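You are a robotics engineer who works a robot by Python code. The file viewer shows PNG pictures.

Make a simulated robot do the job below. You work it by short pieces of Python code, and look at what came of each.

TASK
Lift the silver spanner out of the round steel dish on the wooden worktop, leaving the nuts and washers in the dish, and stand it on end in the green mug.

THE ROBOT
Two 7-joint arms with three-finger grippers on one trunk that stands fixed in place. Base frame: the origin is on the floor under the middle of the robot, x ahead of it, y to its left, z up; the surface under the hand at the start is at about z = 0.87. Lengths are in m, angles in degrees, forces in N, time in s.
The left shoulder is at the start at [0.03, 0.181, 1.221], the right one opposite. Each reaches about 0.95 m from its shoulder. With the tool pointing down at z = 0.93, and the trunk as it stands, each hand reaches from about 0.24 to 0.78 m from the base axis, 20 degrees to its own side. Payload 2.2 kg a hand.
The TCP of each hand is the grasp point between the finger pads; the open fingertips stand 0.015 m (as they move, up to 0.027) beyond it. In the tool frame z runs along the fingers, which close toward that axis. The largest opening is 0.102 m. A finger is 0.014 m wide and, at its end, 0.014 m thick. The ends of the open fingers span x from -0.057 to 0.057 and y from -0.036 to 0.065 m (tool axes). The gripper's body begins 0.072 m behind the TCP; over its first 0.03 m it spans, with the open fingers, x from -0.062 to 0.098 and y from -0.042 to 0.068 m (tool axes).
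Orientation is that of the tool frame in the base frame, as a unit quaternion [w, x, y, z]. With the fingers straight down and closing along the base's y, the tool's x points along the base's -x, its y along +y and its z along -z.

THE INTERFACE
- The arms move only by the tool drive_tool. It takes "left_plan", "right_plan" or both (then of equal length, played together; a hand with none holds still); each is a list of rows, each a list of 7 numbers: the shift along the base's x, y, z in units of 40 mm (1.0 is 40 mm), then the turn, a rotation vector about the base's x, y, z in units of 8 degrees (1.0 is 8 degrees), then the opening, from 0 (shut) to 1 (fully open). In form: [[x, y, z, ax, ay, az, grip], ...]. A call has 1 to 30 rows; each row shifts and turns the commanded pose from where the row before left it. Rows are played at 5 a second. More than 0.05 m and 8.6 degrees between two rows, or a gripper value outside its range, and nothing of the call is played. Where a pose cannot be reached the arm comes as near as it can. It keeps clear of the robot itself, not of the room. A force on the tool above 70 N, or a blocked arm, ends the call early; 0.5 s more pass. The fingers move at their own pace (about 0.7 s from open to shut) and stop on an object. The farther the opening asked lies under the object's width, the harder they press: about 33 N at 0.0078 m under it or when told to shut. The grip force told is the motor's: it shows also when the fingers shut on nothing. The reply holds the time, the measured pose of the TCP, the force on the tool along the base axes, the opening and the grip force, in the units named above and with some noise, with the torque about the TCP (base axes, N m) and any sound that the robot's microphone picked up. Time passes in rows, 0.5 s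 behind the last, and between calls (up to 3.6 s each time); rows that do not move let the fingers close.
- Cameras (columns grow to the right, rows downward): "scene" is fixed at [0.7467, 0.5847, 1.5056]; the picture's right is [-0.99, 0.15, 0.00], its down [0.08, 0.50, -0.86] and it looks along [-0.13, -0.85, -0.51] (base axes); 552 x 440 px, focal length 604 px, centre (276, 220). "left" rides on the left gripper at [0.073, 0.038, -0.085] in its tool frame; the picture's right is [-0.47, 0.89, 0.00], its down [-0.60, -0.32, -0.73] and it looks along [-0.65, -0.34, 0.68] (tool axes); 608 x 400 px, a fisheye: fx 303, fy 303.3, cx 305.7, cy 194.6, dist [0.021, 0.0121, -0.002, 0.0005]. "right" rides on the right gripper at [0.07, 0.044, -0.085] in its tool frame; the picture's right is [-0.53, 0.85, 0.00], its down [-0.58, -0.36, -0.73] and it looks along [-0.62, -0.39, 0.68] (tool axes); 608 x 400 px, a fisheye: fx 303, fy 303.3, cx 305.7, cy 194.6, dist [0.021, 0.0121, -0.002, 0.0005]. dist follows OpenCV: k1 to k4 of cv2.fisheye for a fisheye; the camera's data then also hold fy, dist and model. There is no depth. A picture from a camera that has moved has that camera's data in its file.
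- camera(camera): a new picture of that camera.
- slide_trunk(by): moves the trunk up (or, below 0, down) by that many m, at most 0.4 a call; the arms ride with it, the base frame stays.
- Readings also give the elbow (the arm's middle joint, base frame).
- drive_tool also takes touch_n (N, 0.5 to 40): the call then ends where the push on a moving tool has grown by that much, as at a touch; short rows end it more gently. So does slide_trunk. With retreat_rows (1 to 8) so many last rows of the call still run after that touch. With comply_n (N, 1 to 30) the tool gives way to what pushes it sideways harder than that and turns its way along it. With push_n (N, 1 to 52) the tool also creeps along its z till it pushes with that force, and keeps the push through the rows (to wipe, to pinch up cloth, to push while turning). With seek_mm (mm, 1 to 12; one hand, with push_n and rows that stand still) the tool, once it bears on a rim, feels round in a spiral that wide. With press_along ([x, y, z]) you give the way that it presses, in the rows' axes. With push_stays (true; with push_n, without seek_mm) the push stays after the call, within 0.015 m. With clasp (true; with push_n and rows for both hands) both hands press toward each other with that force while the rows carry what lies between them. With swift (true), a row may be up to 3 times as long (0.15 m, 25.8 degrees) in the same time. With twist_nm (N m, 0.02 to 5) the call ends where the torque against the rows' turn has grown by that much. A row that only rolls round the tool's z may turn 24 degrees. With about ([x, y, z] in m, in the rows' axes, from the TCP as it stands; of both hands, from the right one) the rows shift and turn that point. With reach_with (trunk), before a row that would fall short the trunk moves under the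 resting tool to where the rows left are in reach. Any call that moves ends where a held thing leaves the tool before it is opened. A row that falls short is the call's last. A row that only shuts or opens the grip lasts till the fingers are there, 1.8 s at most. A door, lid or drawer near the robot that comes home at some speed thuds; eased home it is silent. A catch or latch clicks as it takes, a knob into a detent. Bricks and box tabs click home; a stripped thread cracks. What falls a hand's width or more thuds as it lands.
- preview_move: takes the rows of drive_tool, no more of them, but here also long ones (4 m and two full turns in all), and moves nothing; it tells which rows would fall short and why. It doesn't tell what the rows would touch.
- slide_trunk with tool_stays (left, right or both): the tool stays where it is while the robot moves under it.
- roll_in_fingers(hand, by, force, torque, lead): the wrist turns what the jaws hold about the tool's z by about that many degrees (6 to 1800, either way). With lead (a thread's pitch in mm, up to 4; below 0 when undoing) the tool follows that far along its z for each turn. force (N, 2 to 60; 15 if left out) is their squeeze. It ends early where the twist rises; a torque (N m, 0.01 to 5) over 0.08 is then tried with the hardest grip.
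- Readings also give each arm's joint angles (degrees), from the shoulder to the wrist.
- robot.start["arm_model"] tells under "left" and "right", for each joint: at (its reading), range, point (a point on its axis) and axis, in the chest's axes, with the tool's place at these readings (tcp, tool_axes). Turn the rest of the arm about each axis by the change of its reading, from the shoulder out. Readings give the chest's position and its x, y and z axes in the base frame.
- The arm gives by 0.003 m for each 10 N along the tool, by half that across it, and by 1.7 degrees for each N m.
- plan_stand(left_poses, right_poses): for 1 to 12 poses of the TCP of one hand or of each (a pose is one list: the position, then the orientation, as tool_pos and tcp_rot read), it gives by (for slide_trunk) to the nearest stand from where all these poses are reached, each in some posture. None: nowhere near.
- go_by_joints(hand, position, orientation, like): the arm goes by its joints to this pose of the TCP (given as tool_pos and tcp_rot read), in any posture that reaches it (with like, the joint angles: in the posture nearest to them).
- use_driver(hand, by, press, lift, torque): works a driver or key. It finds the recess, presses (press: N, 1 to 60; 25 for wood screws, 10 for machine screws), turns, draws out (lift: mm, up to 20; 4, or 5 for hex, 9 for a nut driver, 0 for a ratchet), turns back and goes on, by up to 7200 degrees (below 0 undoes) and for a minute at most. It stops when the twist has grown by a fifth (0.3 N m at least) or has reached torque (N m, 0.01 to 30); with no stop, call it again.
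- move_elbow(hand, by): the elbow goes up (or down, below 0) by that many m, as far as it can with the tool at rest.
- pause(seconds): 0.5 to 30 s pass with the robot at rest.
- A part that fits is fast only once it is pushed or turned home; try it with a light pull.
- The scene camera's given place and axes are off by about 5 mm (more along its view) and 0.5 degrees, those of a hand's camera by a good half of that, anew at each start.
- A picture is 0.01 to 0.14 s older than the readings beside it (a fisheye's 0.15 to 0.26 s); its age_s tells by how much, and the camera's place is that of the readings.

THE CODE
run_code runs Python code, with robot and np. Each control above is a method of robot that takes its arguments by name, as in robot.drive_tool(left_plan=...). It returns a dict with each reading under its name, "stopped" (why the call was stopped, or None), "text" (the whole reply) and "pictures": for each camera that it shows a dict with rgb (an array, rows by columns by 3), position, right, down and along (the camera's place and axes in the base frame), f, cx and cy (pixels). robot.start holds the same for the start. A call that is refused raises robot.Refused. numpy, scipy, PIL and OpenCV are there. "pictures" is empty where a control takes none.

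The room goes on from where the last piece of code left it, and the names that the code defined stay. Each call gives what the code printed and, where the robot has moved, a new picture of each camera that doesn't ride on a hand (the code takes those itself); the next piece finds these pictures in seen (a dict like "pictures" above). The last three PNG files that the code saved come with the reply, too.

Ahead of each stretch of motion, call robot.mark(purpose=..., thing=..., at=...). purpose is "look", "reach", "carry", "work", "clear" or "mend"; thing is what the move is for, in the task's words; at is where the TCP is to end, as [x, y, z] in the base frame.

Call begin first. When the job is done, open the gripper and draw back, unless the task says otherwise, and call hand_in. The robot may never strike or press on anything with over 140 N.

Request:
begin()

```text
The code runs in /workdir/runs/start0.
time_s: 0.0
left_tool_pos: [0.6032, 0.1167, 1.2838]
left_tcp_rot: [0.0, 0.0, 1.0, 0.001]
left_force: [0.4, 0.1, -0.4]
left_torque: [-0.02, 0.01, -0.01]
left_gripper_width: 0.1001
left_grip_force: 0.0
left_joint angles: [-15.8, 34.8, 0.3, 66.2, -19.4, 84.7, 18.6]
left_elbow: [0.2674, 0.2149, 1.5128]
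right_tool_pos: [0.4243, -0.2553, 1.2753]
right_tcp_rot: [-0.001, 0.0, 1.0, 0.001]
right_force: [0.0, 1.0, 0.0]
right_torque: [0.0, 0.03, 0.01]
right_gripper_width: 0.0999
right_grip_force: 0.1
right_joint angles: [-4.3, -7.7, 19.5, 95.7, -20.7, 74.9, 10.2]
right_elbow: [0.0786, -0.3012, 1.5599]
trunk travel left (down, up): [-0.305, 0.235]
chest position: [0.0028, -0.0005, 1.2201]
chest axes: [[1.0, -0.0004, -0.0029], [0.0004, 1.0, 0.0005], [0.0029, -0.0005, 1.0]]
at 0 s; pictures: scene
```

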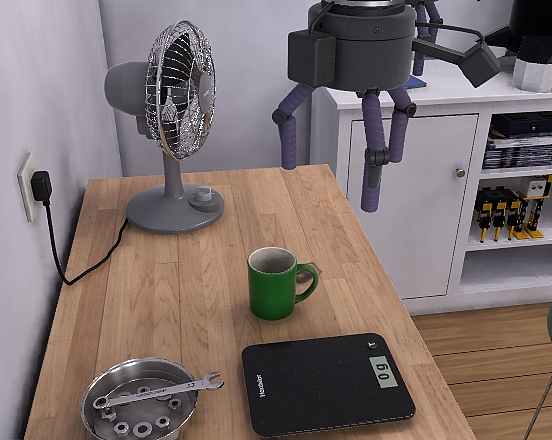

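```python
from PIL import Image
import cv2
print(robot.start.keys())
print(robot.start['arm_model'])
P={}
for c in ['scene','left','right']:
    r=robot.camera(camera=c)
    p=r['pictures'][c]; P[c]=p
    print(c,{k:v for k,v in p.items() if k!='rgb'})
    Image.fromarray(p['rgb']).resize((p['rgb'].shape[1]*2,p['rgb'].shape[0]*2),Image.LANCZOS).save(f'{c}0.png')
```

```text
dict_keys(['stopped', 'text', 'time_s', 'left_tool_pos', 'left_tcp_rot', 'left_force', 'left_torque', 'left_gripper_width', 'left_grip_force', 'left_joint angles', 'left_elbow', 'right_tool_pos', 'right_tcp_rot', 'right_force', 'right_torque', 'right_gripper_width', 'right_grip_force', 'right_joint angles', 'right_elbow', 'trunk travel left (down, up)', 'chest position', 'chest axes', 'pictures', 'arm_model'])
{'left': {'at': [-15.82, 34.81, 0.25, 66.16, -19.39, 84.66, 18.61], 'range': [[-129.0, 129.0], [-84.0, 118.0], [-26.0, 95.0], [2.0, 147.0], [-164.0, 164.0], [-115.0, 115.0], [-172.0, 172.0]], 'point': [[0.0269, 0.1244, -0.156], [0.0265, 0.1819, 0.0013], [0.1289, 0.2073, 0.156], [0.2619, 0.2169, 0.2927], [0.3733, 0.1926, 0.3187], [0.5951, 0.1179, 0.298], [0.5955, 0.1178, 0.228]], 'axis': [[-0.0027, 0.3434, 0.9392], [0.2736, 0.9036, -0.3296], [0.2736, 0.9036, -0.3296], [0.2736, 0.9036, -0.3296], [-0.944, 0.318, 0.0883], [0.3194, 0.9476, 0.0012], [-0.0051, 0.0004, 1.0]], 'slides': [False, False, False, False, False, False, False], 'tcp': [0.5963, 0.1178, 0.0695], 'tool_axes': [[-1.0, 0.0002, -0.0051], [0.0002, 1.0, -0.0004], [0.0051, -0.0004, -1.0]]}, 'right': {'at': [-4.3, -7.68, 19.51, 95.67, -20.71, 74.93, 10.16], 'range': [[-129.0, 129.0], [-84.0, 118.0], [-26.0, 95.0], [2.0, 147.0], [-164.0, 164.0], [-115.0, 115.0], [-172.0, 172.0]], 'point': [[0.0269, -0.1233, -0.1559], [0.0265, -0.1806, 0.0015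], [0.001, -0.2459, 0.1751], [0.0759, -0.3007, 0.3421], [0.1925, -0.2935, 0.3482], [0.4162, -0.2535, 0.2882], [0.4165, -0.2535, 0.2182]], 'axis': [[0.0027, 0.3424, -0.9396], [-0.0759, 0.9369, 0.3412], [-0.0759, 0.9369, 0.3412], [-0.0759, 0.9369, 0.3412], [0.9518, 0.1701, -0.2554], [-0.1762, 0.9844, -0.0008], [0.0047, 0.0001, -1.0]], 'slides': [False, False, False, False, False, False, False], 'tcp': [0.4173, -0.2534, 0.0597], 'tool_axes': [[-1.0, 0.0001, -0.0047], [0.0001, 1.0, 0.0001], [0.0047, 0.0001, -1.0]]}}
scene {'position': array([0.7467, 0.5847, 1.5056]), 'right': array([-0.9884,  0.152 ,  0.    ]), 'down': array([ 0.0774,  0.5032, -0.8607]), 'along': array([-0.1308, -0.8507, -0.5091]), 'f': 604.4, 'cx': 276.0, 'cy': 220.0, 'age_s': 0.024}
left {'position': array([0.5315, 0.1526, 1.3701]), 'right': array([4.665e-01, 8.846e-01, 3.000e-04]), 'down': array([ 0.6045, -0.3191,  0.7298]), 'along': array([ 0.6456, -0.3403, -0.6836]), 'f': 303.0, 'cx': 305.7, 'cy': 194.6, 'fy': 303.3, 'dist': array([ 0.021 ,  0.0121, -0.002 ,  0.0005]), 'model': 'fisheye', 'age_s': 0.233}
right {'position': array([ 0.3551, -0.209 ,  1.3586]), 'right': array([ 5.348e-01,  8.449e-01, -6.000e-04]), 'down': array([ 0.5773, -0.3649,  0.7305]), 'along': array([ 0.617, -0.391, -0.683]), 'f': 303.0, 'cx': 305.7, 'cy': 194.6, 'fy': 303.3, 'dist': array([ 0.021 ,  0.0121, -0.002 ,  0.0005]), 'model': 'fisheye', 'age_s': 0.227}
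at 0 s; pictures: scene0.png, left0.png, right0.png
```

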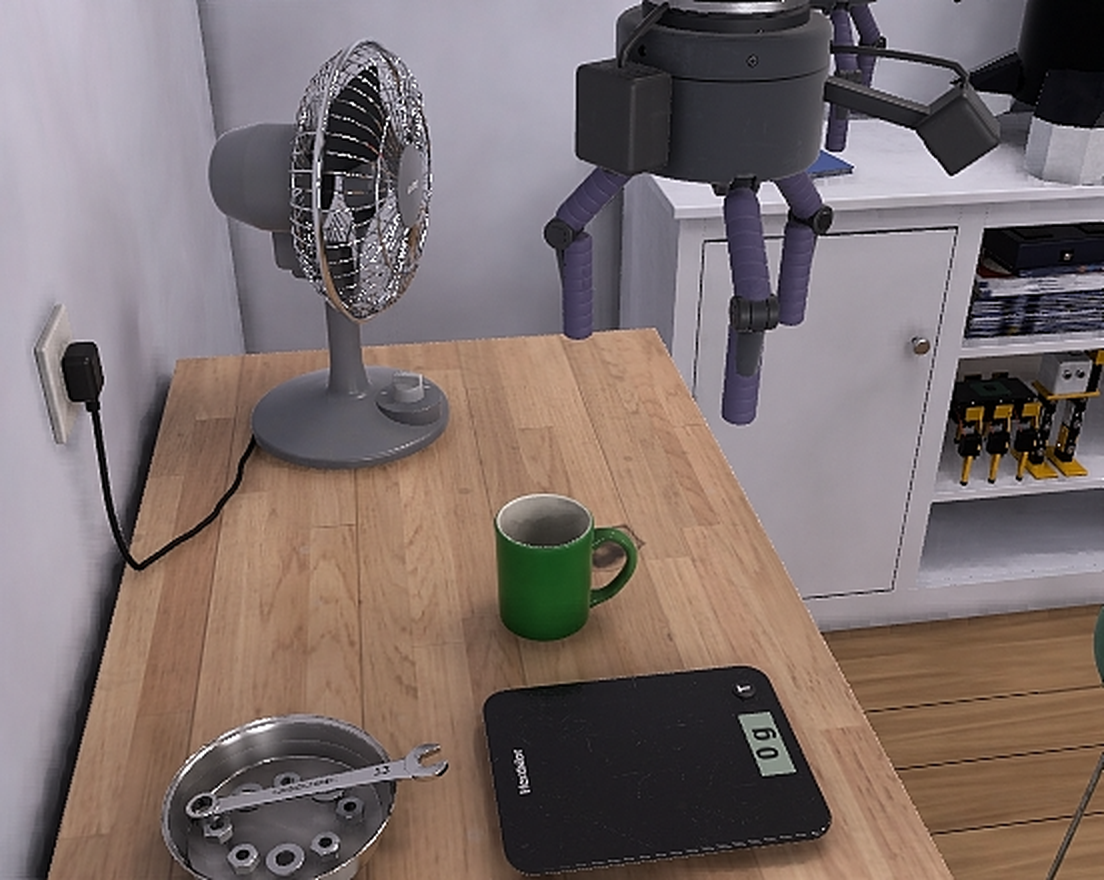

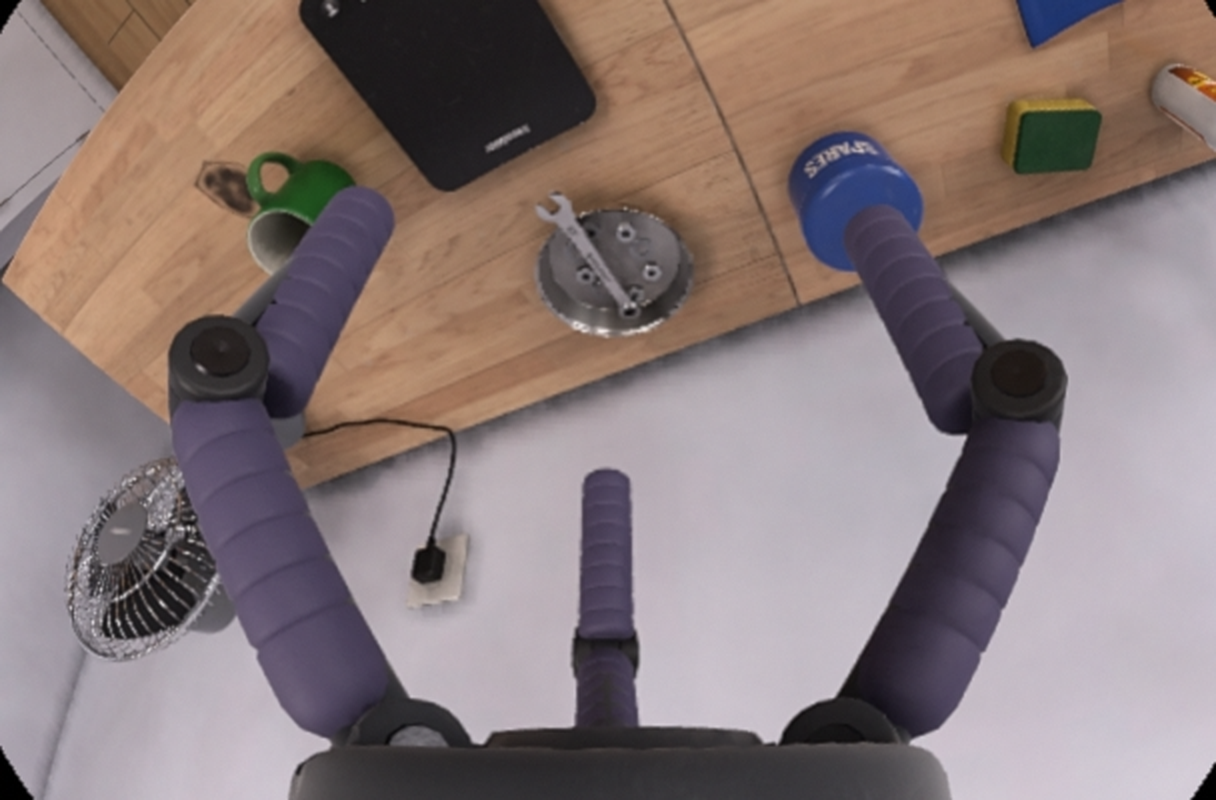

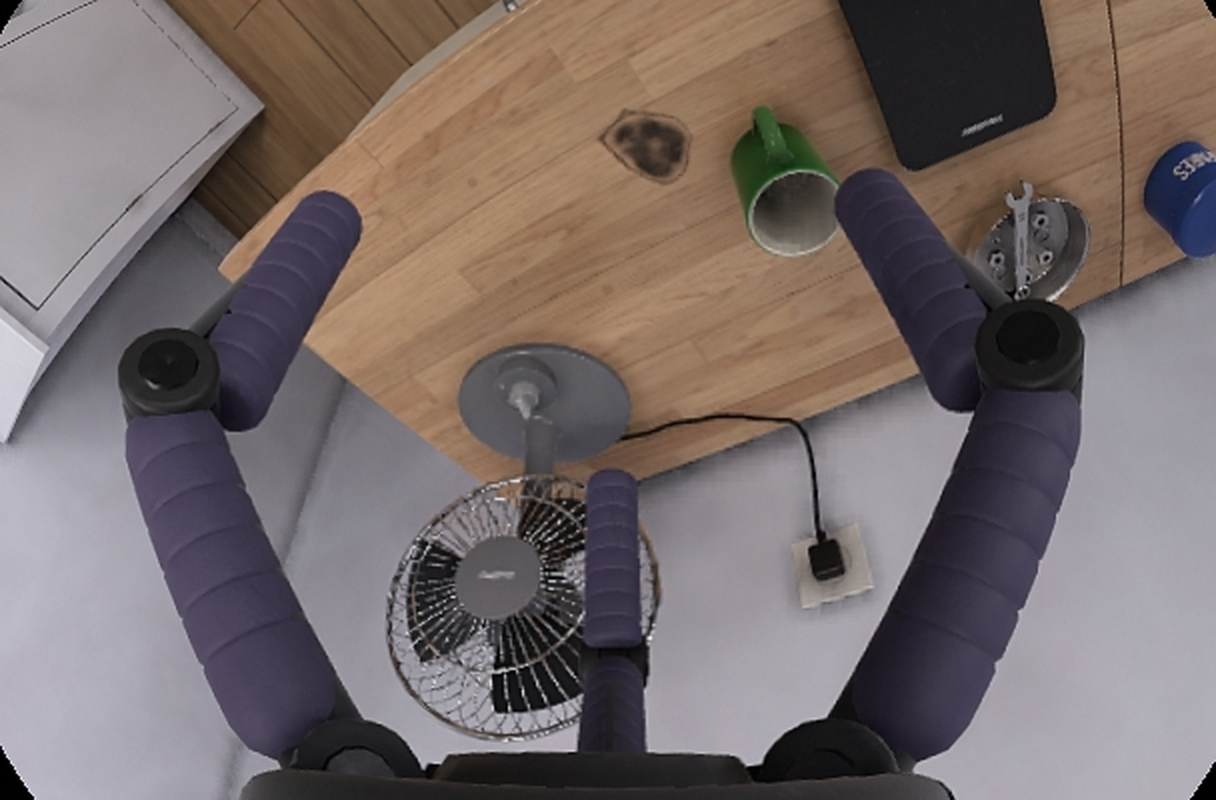

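```python
from scipy.spatial.transform import Rotation as Rot
from PIL import ImageDraw
def ray(p,u,v):
    if p.get('model')=='fisheye':
        K=np.array([[p['f'],0,p['cx']],[0,p['fy'],p['cy']],[0,0,1.]])
        xd=(u-p['cx'])/p['f']; yd=(v-p['cy'])/p['fy']; td=np.hypot(xd,yd); t=td; k=p['dist']
        for i in range(30):
            t=td/(1+k[0]*t**2+k[1]*t**4+k[2]*t**6+k[3]*t**8)
        d=np.array([np.sin(t)*xd/max(td,1e-9),np.sin(t)*yd/max(td,1e-9),np.cos(t)])
    else:
        d=np.array([(u-p['cx'])/p['f'],(v-p['cy'])/p['f'],1.])
    d=d[0]*p['right']+d[1]*p['down']+d[2]*p['along']
    return np.array(p['position']),d/np.linalg.norm(d)
def proj(p,X):
    X=np.atleast_2d(X)-p['position']
    x=X@p['right'];y=X@p['down'];z=X@p['along']
    if p.get('model')=='fisheye':
        r=np.hypot(x,y);t=np.arctan2(r,z);k=p['dist']
        td=t*(1+k[0]*t**2+k[1]*t**4+k[2]*t**6+k[3]*t**8)
        return np.c_[p['cx']+p['f']*td*x/r,p['cy']+p['fy']*td*y/r]
    return np.c_[p['cx']+p['f']*x/z,p['cy']+p['f']*y/z]
def onz(p,u,v,z):
    o,d=ray(p,u,v);return o+d*(z-o[2])/d[2]
def tri(*obs):
    A=np.zeros((3,3));b=np.zeros(3);R=[ray(*o) for o in obs]
    for o,d in R:
        M=np.eye(3)-np.outer(d,d);A+=M;b+=M@o
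    X=np.linalg.solve(A,b)
    return X,[round(float(np.linalg.norm(np.cross(X-o,d))),4) for o,d in R]
def crop(p,x0,y0,x1,y1,s,name,pts=None,grid=10,rgb=None):
    im=Image.fromarray(p['rgb'] if rgb is None else rgb).crop((x0,y0,x1,y1)).resize(((x1-x0)*s,(y1-y0)*s),Image.BICUBIC)
    d=ImageDraw.Draw(im)
    for x in range((x0//grid+1)*grid,x1,grid):
        d.line([((x-x0+.5)*s,0),((x-x0+.5)*s,8)],fill='yellow');d.text(((x-x0+.5)*s+2,8),str(x),fill='yellow')
    for y in range((y0//grid+1)*grid,y1,grid):
        d.line([(0,(y-y0+.5)*s),(8,(y-y0+.5)*s)],fill='yellow');d.text((10,(y-y0+.5)*s-5),str(y),fill='yellow')
    if pts is not None:
        for u,v in pts:
            a=(u-x0+.5)*s;b=(v-y0+.5)*s
            d.ellipse([a-1.5,b-1.5,a+1.5,b+1.5],fill='red')
    im.save(name)
def avg(c,n=8):
    ps=[robot.camera(camera=c)['pictures'][c] for i in range(n)]
    p=dict(ps[-1]);p['rgb']=np.mean([q['rgb'] for q in ps],0).round().astype(np.uint8)
    for k in ['position','right','down','along']: p[k]=np.mean([q[k] for q in ps],0)
    return p
for c in P: P[c]=avg(c,4)
crop(P['scene'],70,345,240,440,7,'a.png')
crop(P['left'],255,85,355,175,10,'b.png')
crop(P['right'],470,80,560,165,10,'c.png')
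```

```text
at 0 s; pictures: a.png, b.png, c.png
```

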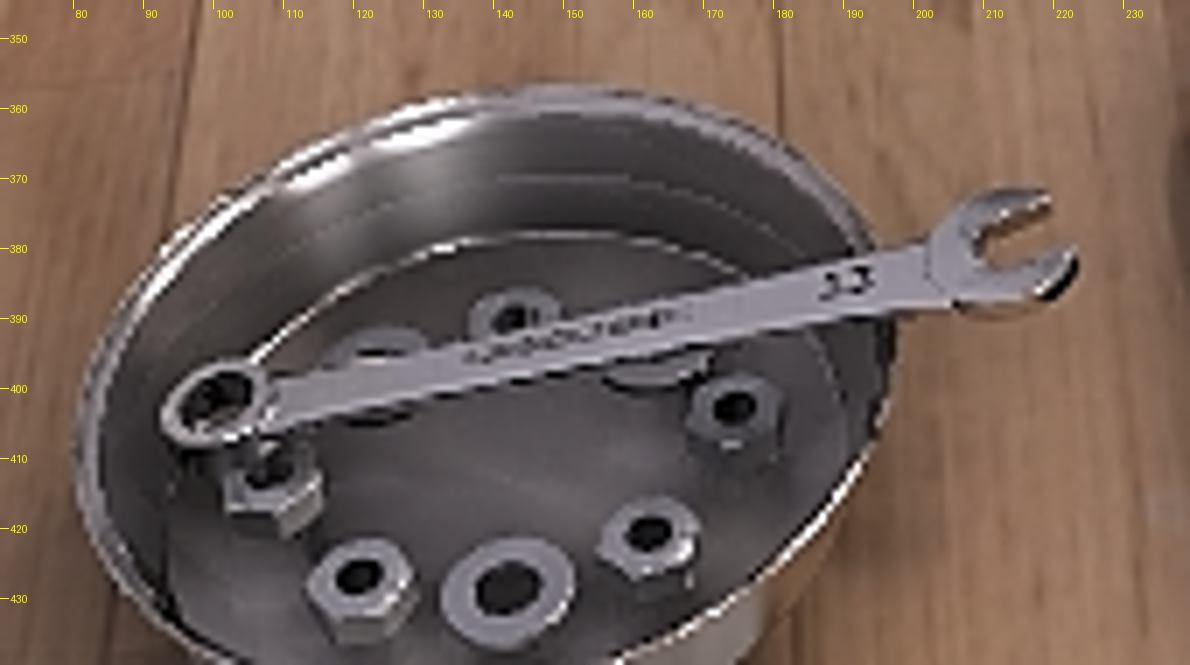

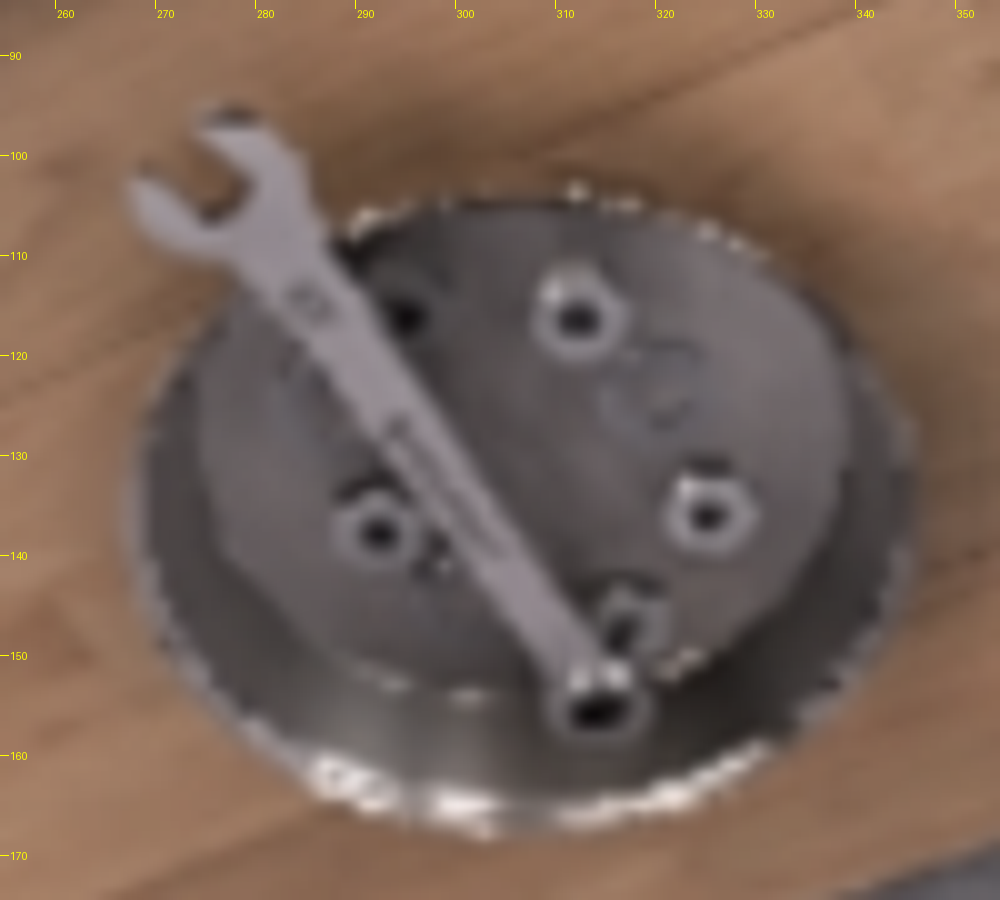

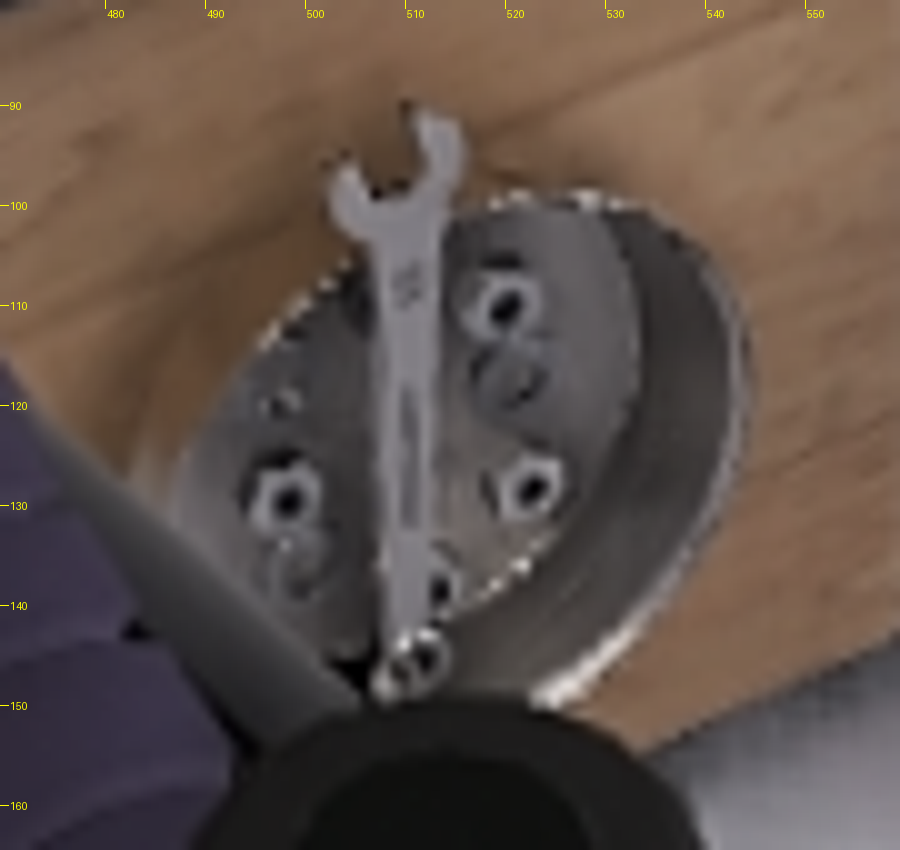

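```python
S,L,Rr=P['scene'],P['left'],P['right']
def cs(x,y): return (S,70+x/7-.5,345+y/7-.5)
def cl(x,y): return (L,255+x/10-.5,85+y/10-.5)
def cr(x,y): return (Rr,470+x/10-.5,80+y/10-.5)
F={'ring':[cs(216,402),cl(597,703),cr(413,662)],
'13':[cs(846,284),cl(310,303),cr(408,285)],
'throat':[cs(975,247),cl(235,207),cr(397,192)],
'tipA':[cs(1048,195),cl(133,182),cr(350,162)],
'tipB':[cs(1075,252),cl(200,130),cr(420,110)],
'nut1':[cs(648,533),cl(577,318),cr(505,307)],
'nut2':[cs(358,577),cl(708,515),cr(532,487)],
'nut3':[cs(515,317),cl(379,534),cr(288,500)],
'nut4':[cs(735,407),cl(405,317)],
'nut5':[cs(268,470),cl(620,630),cr(440,590)]}
for k,v in F.items():
    X,e=tri(*v);print(k,X.round(4),e, tri(*v[:2])[0].round(4))
crop(S,230,235,330,330,9,'a.png')
crop(L,110,65,200,150,10,'b.png')
crop(Rr,350,45,440,135,10,'c.png')
```

```text
ring [ 0.888  -0.0112  0.891 ] [0.0027, 0.0041, 0.0034] [ 0.8925 -0.0177  0.8835]
13 [ 0.7689 -0.0085  0.907 ] [0.0027, 0.0043, 0.0033] [ 0.7721 -0.0153  0.8989]
throat [ 0.7437 -0.0094  0.9109] [0.0027, 0.0036, 0.0035] [ 0.7465 -0.0155  0.904 ]
tipA [ 0.7294 -0.0198  0.9137] [0.003, 0.0047, 0.0035] [ 0.7323 -0.0275  0.9046]
tipB [ 0.7254 -0.0039  0.914 ] [0.003, 0.0051, 0.0042] [ 0.7285 -0.0115  0.9051]
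nut1 [0.8081 0.0249 0.8825] [0.0026, 0.004, 0.0035] [0.8115 0.0191 0.8751]
nut2 [0.8607 0.0271 0.8826] [0.0025, 0.0041, 0.0035] [0.8646 0.0215 0.8755]
nut3 [ 0.8344 -0.0327  0.8828] [0.0024, 0.0039, 0.0033] [ 0.838  -0.039   0.8758]
nut4 [ 0.7953 -0.0092  0.8757] [0.0009, 0.0009] [ 0.7953 -0.0092  0.8757]
nut5 [8.781e-01 1.000e-04 8.839e-01] [0.0032, 0.005, 0.0041] [ 0.8833 -0.0075  0.8749]
at 0 s; pictures: a.png, b.png, c.png
```

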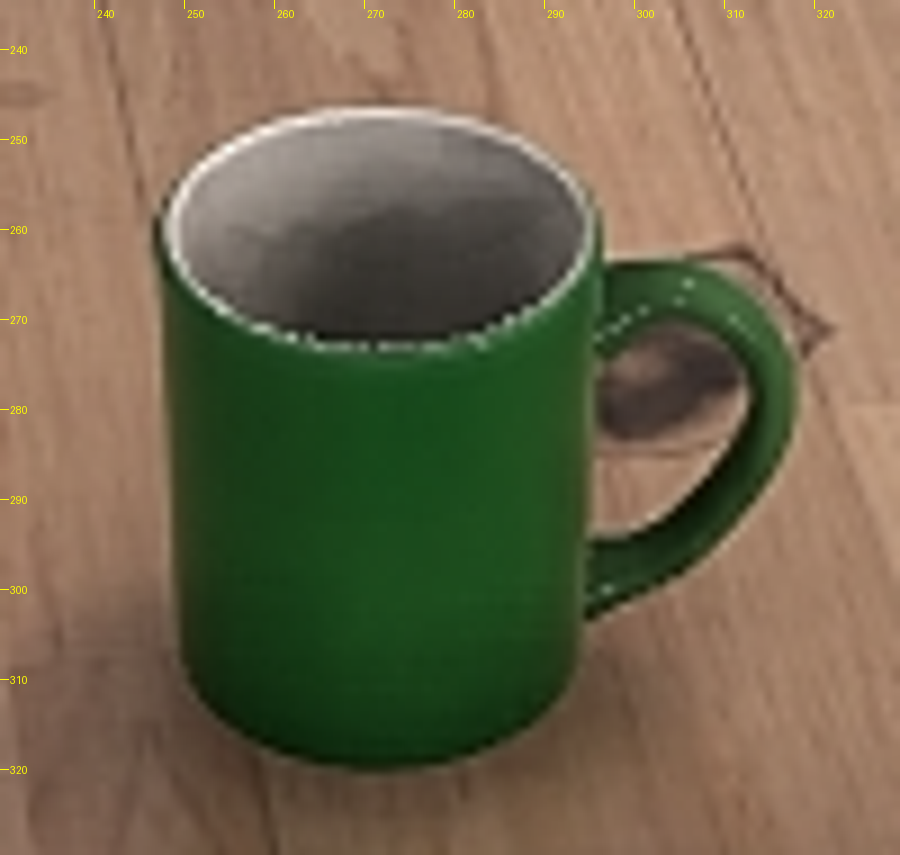

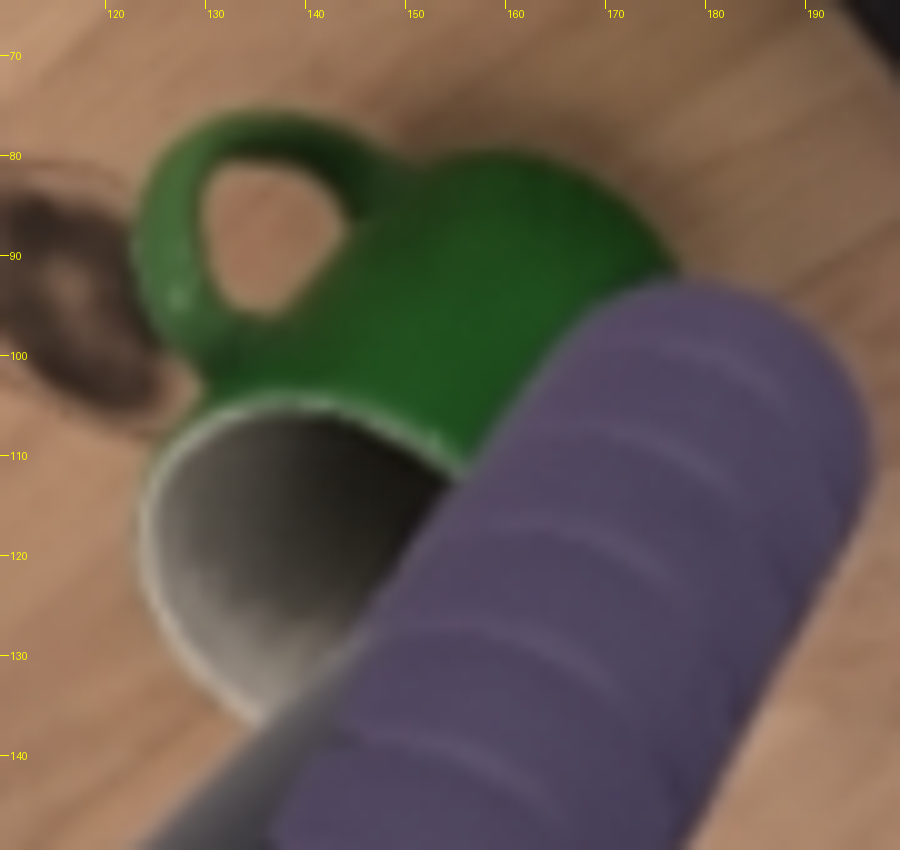

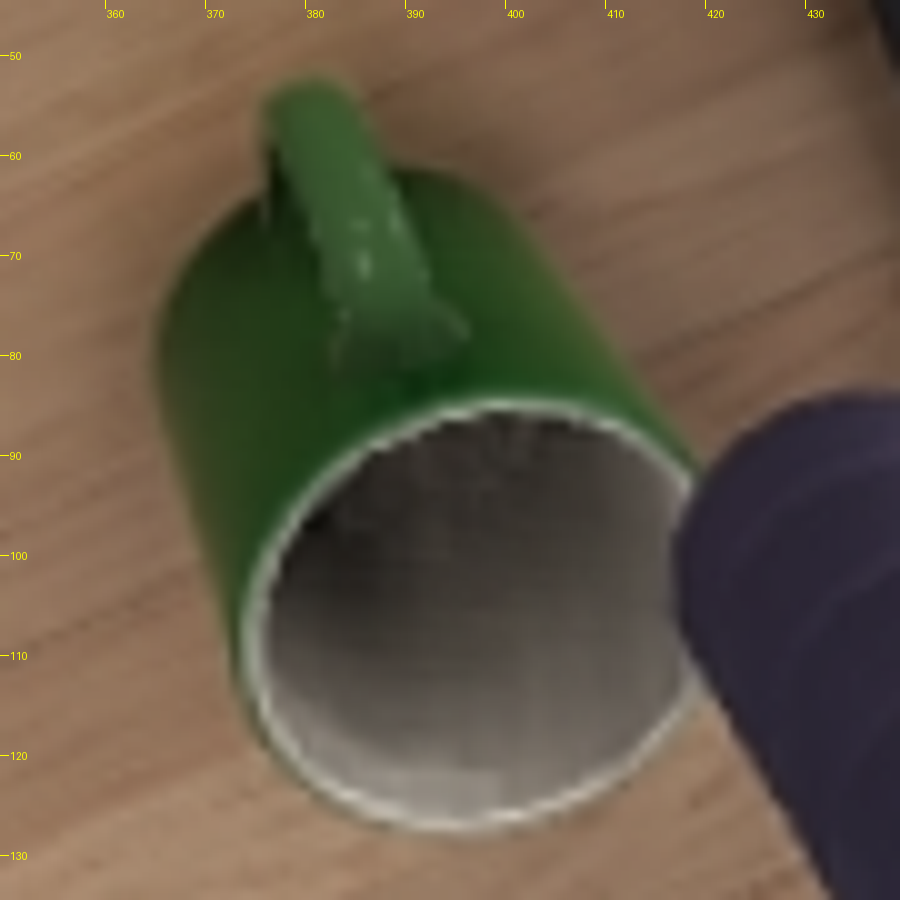

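```python
from scipy.optimize import least_squares
def ortho(p,z,x0,x1,y0,y1,res):
    xs=np.arange(x1,x0,-res);ys=np.arange(y1,y0,-res)
    Xg,Yg=np.meshgrid(xs,ys,indexing='ij')
    uv=proj(p,np.c_[Xg.ravel(),Yg.ravel(),np.full(Xg.size,z)]).astype(np.float32)
    return cv2.remap(p['rgb'],uv[:,0].reshape(Xg.shape),uv[:,1].reshape(Xg.shape),cv2.INTER_CUBIC)
ims=[ortho(p,0.87,0.4,1.0,-0.8,0.3,0.001) for p in (S,L,Rr)]
Image.fromarray(np.vstack(ims)).save('a.png')
def pts(p,x0,y0,s,l): return [(p,x0+x/s-.5,y0+y/s-.5) for x,y in l]
mugobs=pts(S,230,235,9,[(170,235),(205,170),(280,125),(370,112),(470,125),(550,165),(592,225),(560,290),(480,335),(380,347),(280,335),(205,295)])+\
 pts(L,110,65,10,[(300,400),(220,415),(165,465),(147,530),(170,620),(250,715),(400,425),(450,465)])+\
 pts(Rr,350,45,10,[(510,403),(400,425),(310,495),(255,600),(262,710),(340,795),(450,825),(570,800),(670,735),(680,470),(600,417)])
def fitcirc(obs,x0):
    def res(q): return [np.linalg.norm(onz(p,u,v,q[2])[:2]-q[:2])-q[3] for p,u,v in obs]
    r=least_squares(res,x0);return r.x.round(4),np.std(r.fun).round(4)
print('mug',fitcirc(mugobs,[.65,-.22,.97,.04]))
dishobs=pts(S,70,345,7,[(82,450),(120,330),(230,205),(400,115),(560,92),(700,115),(820,190),(893,340),(860,470),(760,580),(630,660),(130,580),(210,650)])+\
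 pts(L,255,85,10,[(130,500),(170,370),(370,218),(577,195),(740,245),(860,350),(915,470),(880,630),(760,760),(500,828),(320,780),(180,650)])+\
 pts(Rr,470,80,10,[(265,345),(330,280),(520,200),(620,205),(710,270),(748,380),(725,510),(640,635),(560,700),(180,500)])
print('dish',fitcirc(dishobs,[.83,0,.9,.07]))
for z in (.86,.87): print('mug base near edge',onz(S,230+380/9-.5,235+770/9-.5,z))
crop(S,260,0,510,225,5,'b.png',grid=20)
```

```text
mug (array([ 0.6294, -0.2144,  0.9548,  0.0382]), np.float64(0.003))
dish (array([ 8.359e-01, -7.000e-04,  9.021e-01,  7.460e-02]), np.float64(0.0026))
mug base near edge [ 0.63672828 -0.17671501  0.86      ]
mug base near edge [ 0.63843168 -0.1649211   0.87      ]
at 0 s; pictures: a.png, b.png
```

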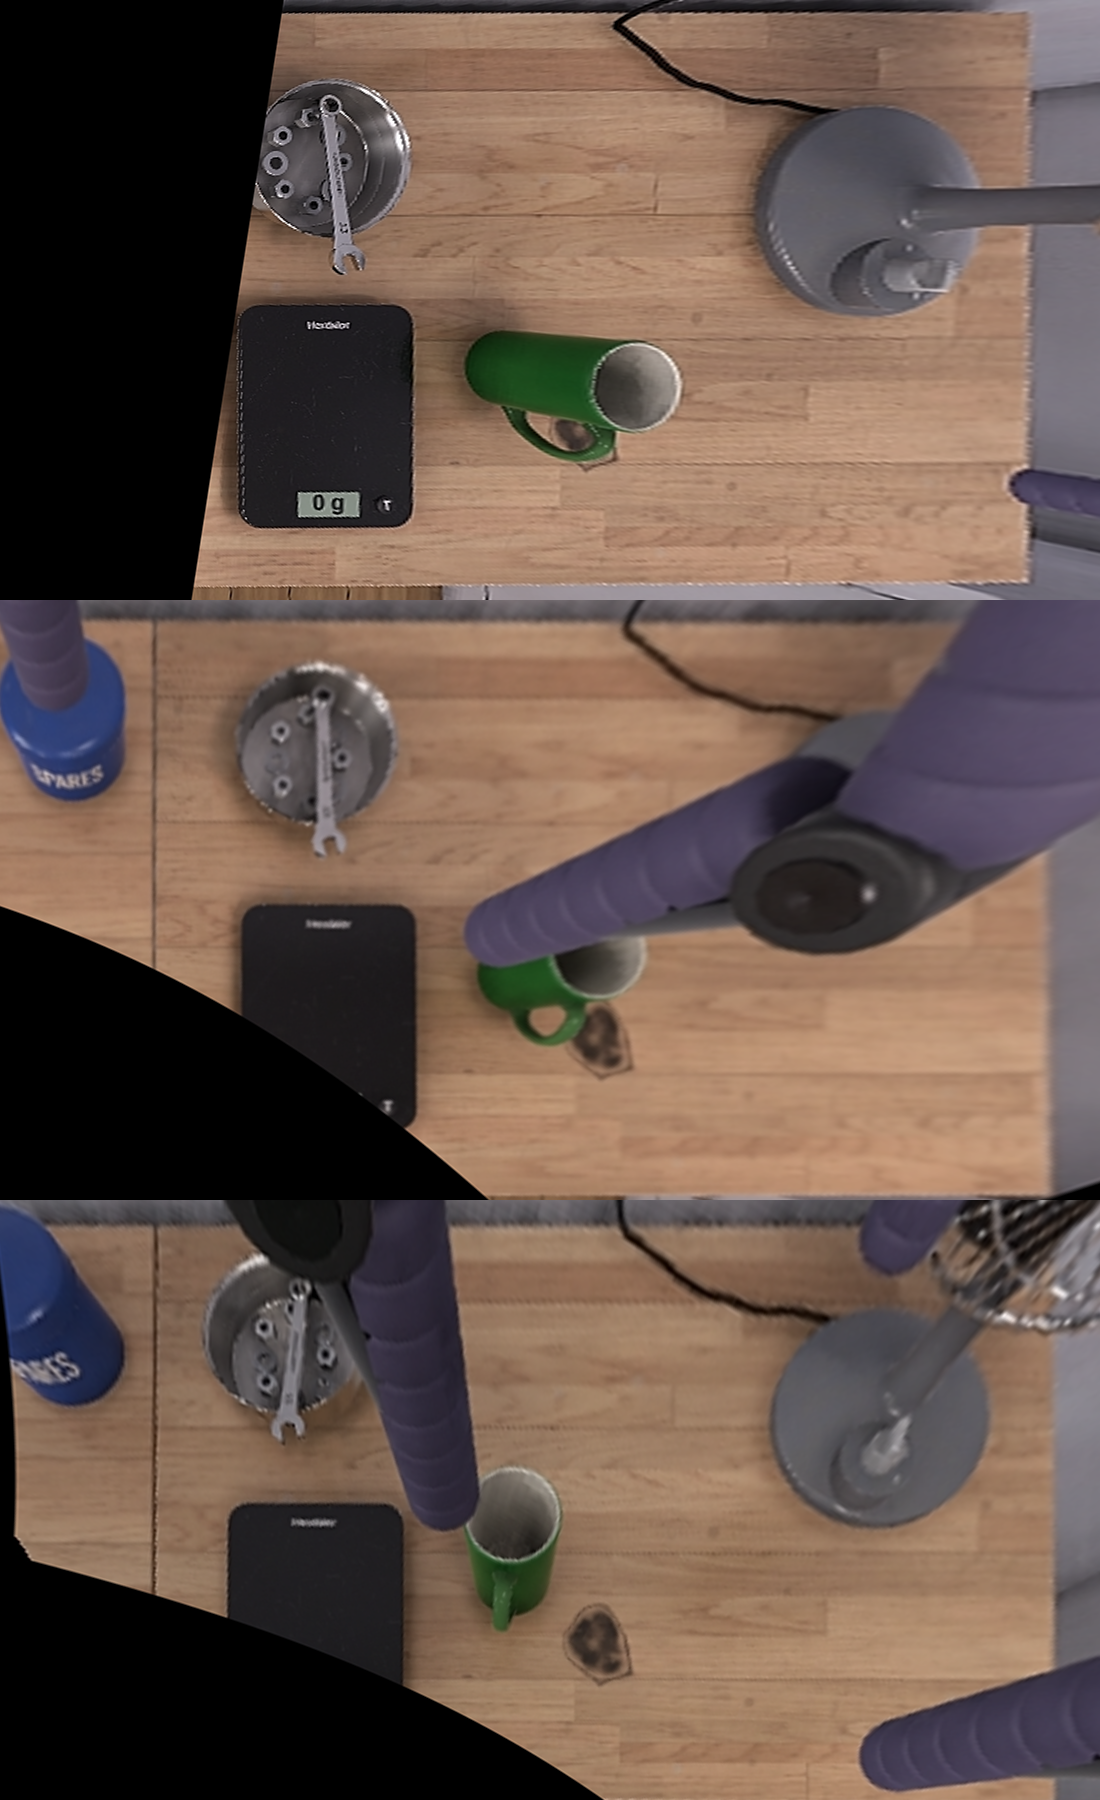

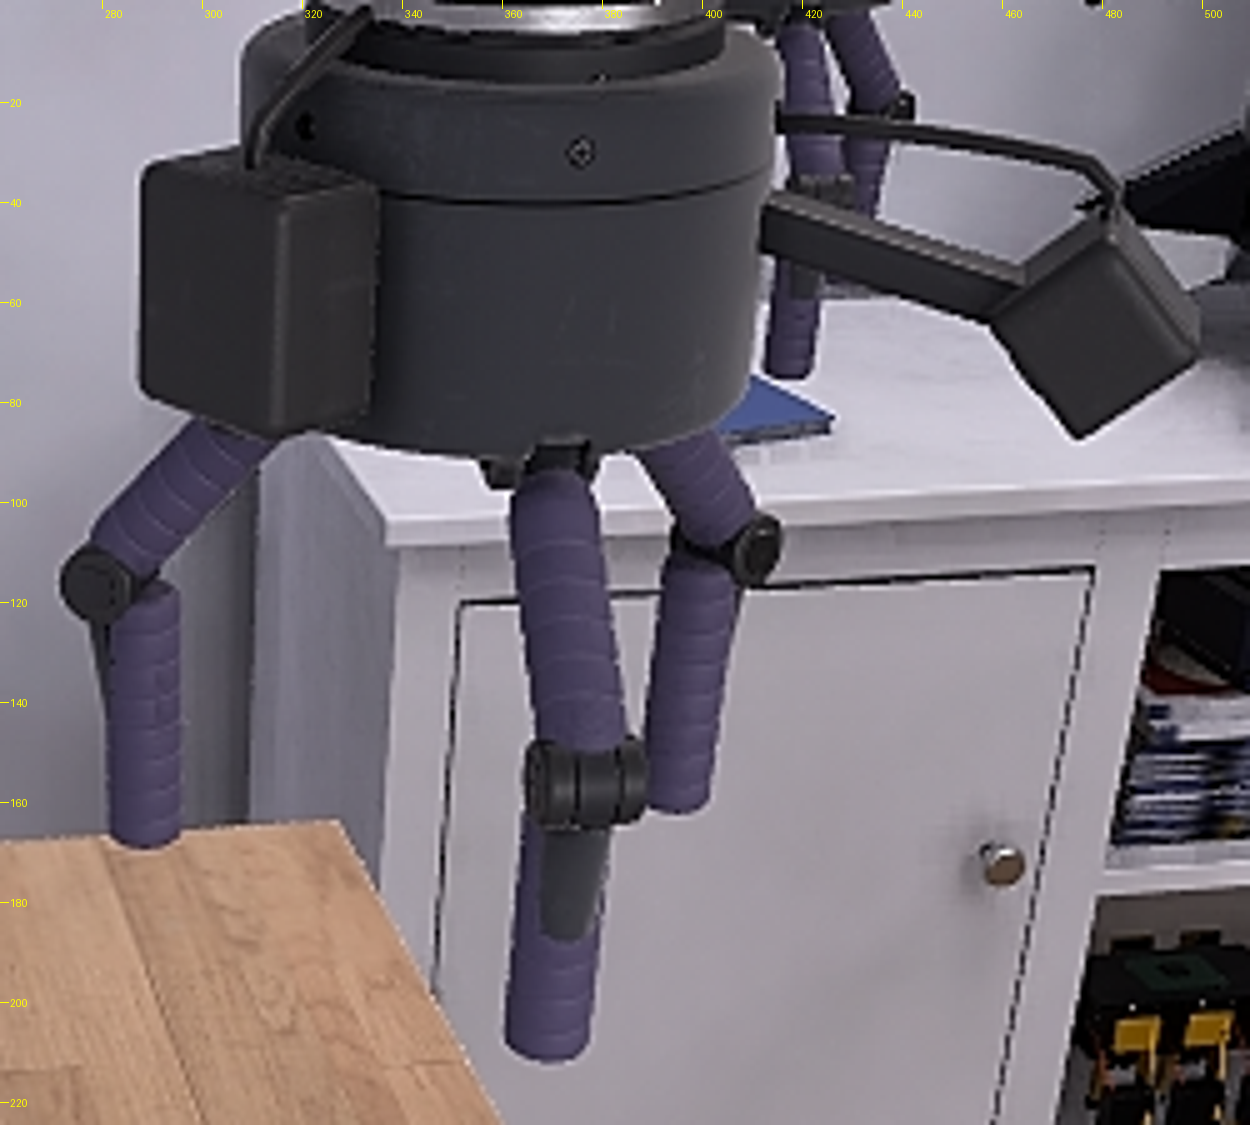

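```python
def gray(im):
    g=cv2.cvtColor(im,cv2.COLOR_RGB2GRAY).astype(np.float32)
    return cv2.GaussianBlur(g,(0,0),1.5)-cv2.GaussianBlur(g,(0,0),12)
def woodmask(im):
    f=im.astype(float);return (f[...,0]>f[...,2]*1.15)&(f[...,0]>f[...,1]*1.1)&(f[...,0]>40)
def tablematch(pa,pb,z=.87,x0=.4,x1=1.0,y0=-.8,y1=.3,res=.001,h=30,sr=28,th=.7,step=30):
    A=ortho(pa,z,x0,x1,y0,y1,res);B=ortho(pb,z,x0,x1,y0,y1,res);ga,gb=gray(A),gray(B);ma,mb=woodmask(A),woodmask(B);out=[]
    for i in range(h+sr,A.shape[0]-h-sr,step):
        for j in range(h+sr,A.shape[1]-h-sr,step):
            if ma[i-h-8:i+h+8,j-h-8:j+h+8].mean()<.995: continue
            c=cv2.matchTemplate(gb[i-h-sr:i+h+sr,j-h-sr:j+h+sr],ga[i-h:i+h,j-h:j+h],cv2.TM_CCOEFF_NORMED)
            a,b=np.unravel_index(c.argmax(),c.shape)
            if c[a,b]<th or min(a,b)<6 or max(a,b)>2*sr-6: continue
            if c[a,b]-max(c[a,b-5],c[a,b+5])<.04: continue
            i2,j2=i+a-sr,j+b-sr
            if mb[i2-h:i2+h,j2-h:j2+h].mean()<.995: continue
            da=.5*(c[a-1,b]-c[a+1,b])/(c[a-1,b]-2*c[a,b]+c[a+1,b]);db=.5*(c[a,b-1]-c[a,b+1])/(c[a,b-1]-2*c[a,b]+c[a,b+1])
            out.append((proj(pa,[x1-i*res,y1-j*res,z])[0],proj(pb,[x1-(i2+da)*res,y1-(j2+db)*res,z])[0]))
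    return out
cams={'S':S,'L':L,'R':Rr}
TM=[]
for a,b in [('S','L'),('S','R'),('L','R')]:
    m=tablematch(cams[a],cams[b]);print(a,b,len(m));TM+=[(a,b,u,v) for u,v in m]
def corr(p,q):
    M=np.c_[p['right'],p['down'],p['along']];o=dict(p)
    o['position']=p['position']+M@q[:3];M2=M@Rot.from_rotvec(q[3:6]).as_matrix()
    o['right'],o['down'],o['along']=M2.T;return o
def Rq(q): return Rot.from_quat([q[1],q[2],q[3],q[0]])
st=robot.start
def tip(hand,ang,r=.058,z=.0135,s=st): return np.array(s[hand+'_tool_pos'])+Rq(s[hand+'_tcp_rot']).apply([r*np.cos(np.radians(ang)),r*np.sin(np.radians(ang)),z])
tipobs=[(tip('left',90),(260+547/5-.5,1038/5-.5)),(tip('left',210),(260+145/5-.5,831/5-.5)),(tip('left',330),(260+677/5-.5,797/5-.5)),(tip('right',90),(260+788/5-.5,371/5-.5))]
for X,uv in tipobs: print(proj(S,X),uv)
name={id(S):'S',id(L):'L',id(Rr):'R'}
def resid(q):
    C={k:corr(cams[k],q[6*i:6*i+6]) for i,k in enumerate('SLR')};z=q[18];r=[]
    for a,b,u,v in TM: r+=list((proj(C[b],onz(C[a],*u,z))[0]-v)/.7)
    for k,v in F.items():
        ob=[(C[name[id(p)]],a,b) for p,a,b in v];X,_=tri(*ob)
        for p,a,b in ob: r+=list((proj(p,X)[0]-[a,b])/.5)
    for X,uv in tipobs: r+=list((proj(C['S'],X)[0]-uv)/1.5)
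    r+=list(q[:6]/[.004,.004,.008,.007,.007,.007])+list(q[6:12]/[.002,.002,.003,.004,.004,.004])+list(q[12:18]/[.002,.002,.003,.004,.004,.004])+[(z-.87)/.005]
    return np.array(r)
sol=least_squares(resid,np.r_[np.zeros(18),.87],loss='soft_l1',x_scale=.003);q=sol.x
print(q.round(4),np.std(sol.fun))
C={k:corr(cams[k],q[6*i:6*i+6]) for i,k in enumerate('SLR')}
cv=lambda v:[(C[name[id(p)]],a,b) for p,a,b in v]
FX={}
for k,v in F.items():
    X,e=tri(*cv(v));FX[k]=X;print(k,X.round(4),e)
print('mug',fitcirc(cv(mugobs),[.65,-.22,.97,.04]));print('dish',fitcirc(cv(dishobs),[.83,0,.9,.07]))
print('mug base near edge',onz(C['S'],230+380/9-.5,235+770/9-.5,q[18]))
```

```text
S L 96
S R 90
L R 81
[[374.63517797 201.41582374]] (368.9, 207.1)
[[294.13727162 160.38383974]] (288.5, 165.7)
[[399.38645519 153.48839466]] (394.9, 158.9)
[[421.25737564  68.28824578]] (417.1, 73.7)
[ 2.300e-03 -1.800e-03  4.000e-03  6.500e-03  4.900e-03  1.000e-04
  1.000e-03 -4.700e-03 -3.400e-03 -8.000e-03 -1.700e-03  5.000e-04
 -2.000e-04  1.200e-03  2.300e-03 -1.400e-03  2.800e-03  1.500e-03
  8.693e-01] 0.33024140391667883
ring [ 0.881  -0.012   0.8997] [0.0006, 0.0004, 0.0003]
13 [ 0.7636 -0.0092  0.9151] [0.0002, 0.0002, 0.0002]
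throat [ 0.7387 -0.0101  0.9188] [0.0007, 0.0006, 0.0004]
tipA [ 0.7245 -0.0204  0.9216] [0.0005, 0.0005, 0.0003]
tipB [ 0.7206 -0.0047  0.9217] [0.0006, 0.0012, 0.0006]
nut1 [0.8023 0.0237 0.891 ] [0.0002, 0.0001, 0.0001]
nut2 [0.8541 0.0259 0.8912] [0.0001, 0.0003, 0.0003]
nut3 [ 0.828  -0.0332  0.8917] [0.0003, 0.0003, 0.0004]
nut4 [ 0.7863 -0.0038  0.892 ] [0.0002, 0.0002]
nut5 [ 0.8713 -0.0009  0.8926] [0.0008, 0.0011, 0.001]
mug (array([ 0.6243, -0.2114,  0.9649,  0.0375]), np.float64(0.0005))
dish (array([ 0.8288, -0.001 ,  0.9112,  0.0733]), np.float64(0.0009))
mug base near edge [ 0.6292502  -0.17832723  0.8692928 ]
at 0 s; pictures: none, as the robot has not moved
```

```python
def ortho_plane(p,zf,x0,x1,y0,y1,res):
    xs=np.arange(x0,x1,res);ys=np.arange(y1,y0,-res)
    Xg,Yg=np.meshgrid(xs,ys)
    uv=proj(p,np.c_[Xg.ravel(),Yg.ravel(),zf(Xg.ravel())]).astype(np.float32)
    im=cv2.remap(p['rgb'],uv[:,0].reshape(Xg.shape),uv[:,1].reshape(Xg.shape),cv2.INTER_CUBIC)
    im=Image.fromarray(im);d=ImageDraw.Draw(im)
    for x in np.arange(np.ceil(x0*100)/100,x1,.01):
        d.text(((x-x0)/res,0),'%.2f'%x,fill='yellow')
        for y in np.arange(np.ceil(y0*100)/100,y1,.01):
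            a,b=(x-x0)/res,(y1-y)/res;d.ellipse([a-1,b-1,a+1,b+1],fill='yellow')
    for y in np.arange(np.ceil(y0*100)/100,y1,.01): d.text((0,(y1-y)/res),'%.2f'%y,fill='yellow')
    return np.array(im)
ztop=lambda x:.9151-(x-.7636)*.149
Image.fromarray(np.vstack([ortho_plane(C[k],ztop,.71,.91,-.04,.025,.0002) for k in 'SLR'])).save('a.png')
Image.fromarray(np.hstack([ortho_plane(C[k],lambda x:x*0+.884,.74,.92,-.09,.08,.0003) for k in 'SL'])).save('b.png')
Rdown=Rot.from_matrix(np.diag([-1,1,-1.]))
def wq(R): x,y,z,w=R.as_quat();return [w,x,y,z]
def row(p0,R0,p1,R1,g): return [*((np.array(p1)-p0)/.04),*(np.degrees((R1*R0.inv()).as_rotvec())/8),g]
p0=np.array(st['left_tool_pos']);R0=Rq(st['left_tcp_rot'])
for t in (16,18,20,22,24):
    Rg=Rot.from_euler('y',-t,degrees=True)*Rdown
    pg=np.array([.789,-.014,.92])
    print(t,robot.preview_move(left_plan=[row(p0,R0,pg,Rg,.33)])['text'])
    print('   ',robot.plan_stand(left_poses=[[*pg,*wq(Rg)]])['text'])
```

```text
16 every row is in reach
    by: None
18 every row is in reach
    by: None
20 every row is in reach
    by: None
22 every row is in reach
    by: None
24 every row is in reach
    by: None
at 0 s; pictures: scene, a.png, b.png
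```

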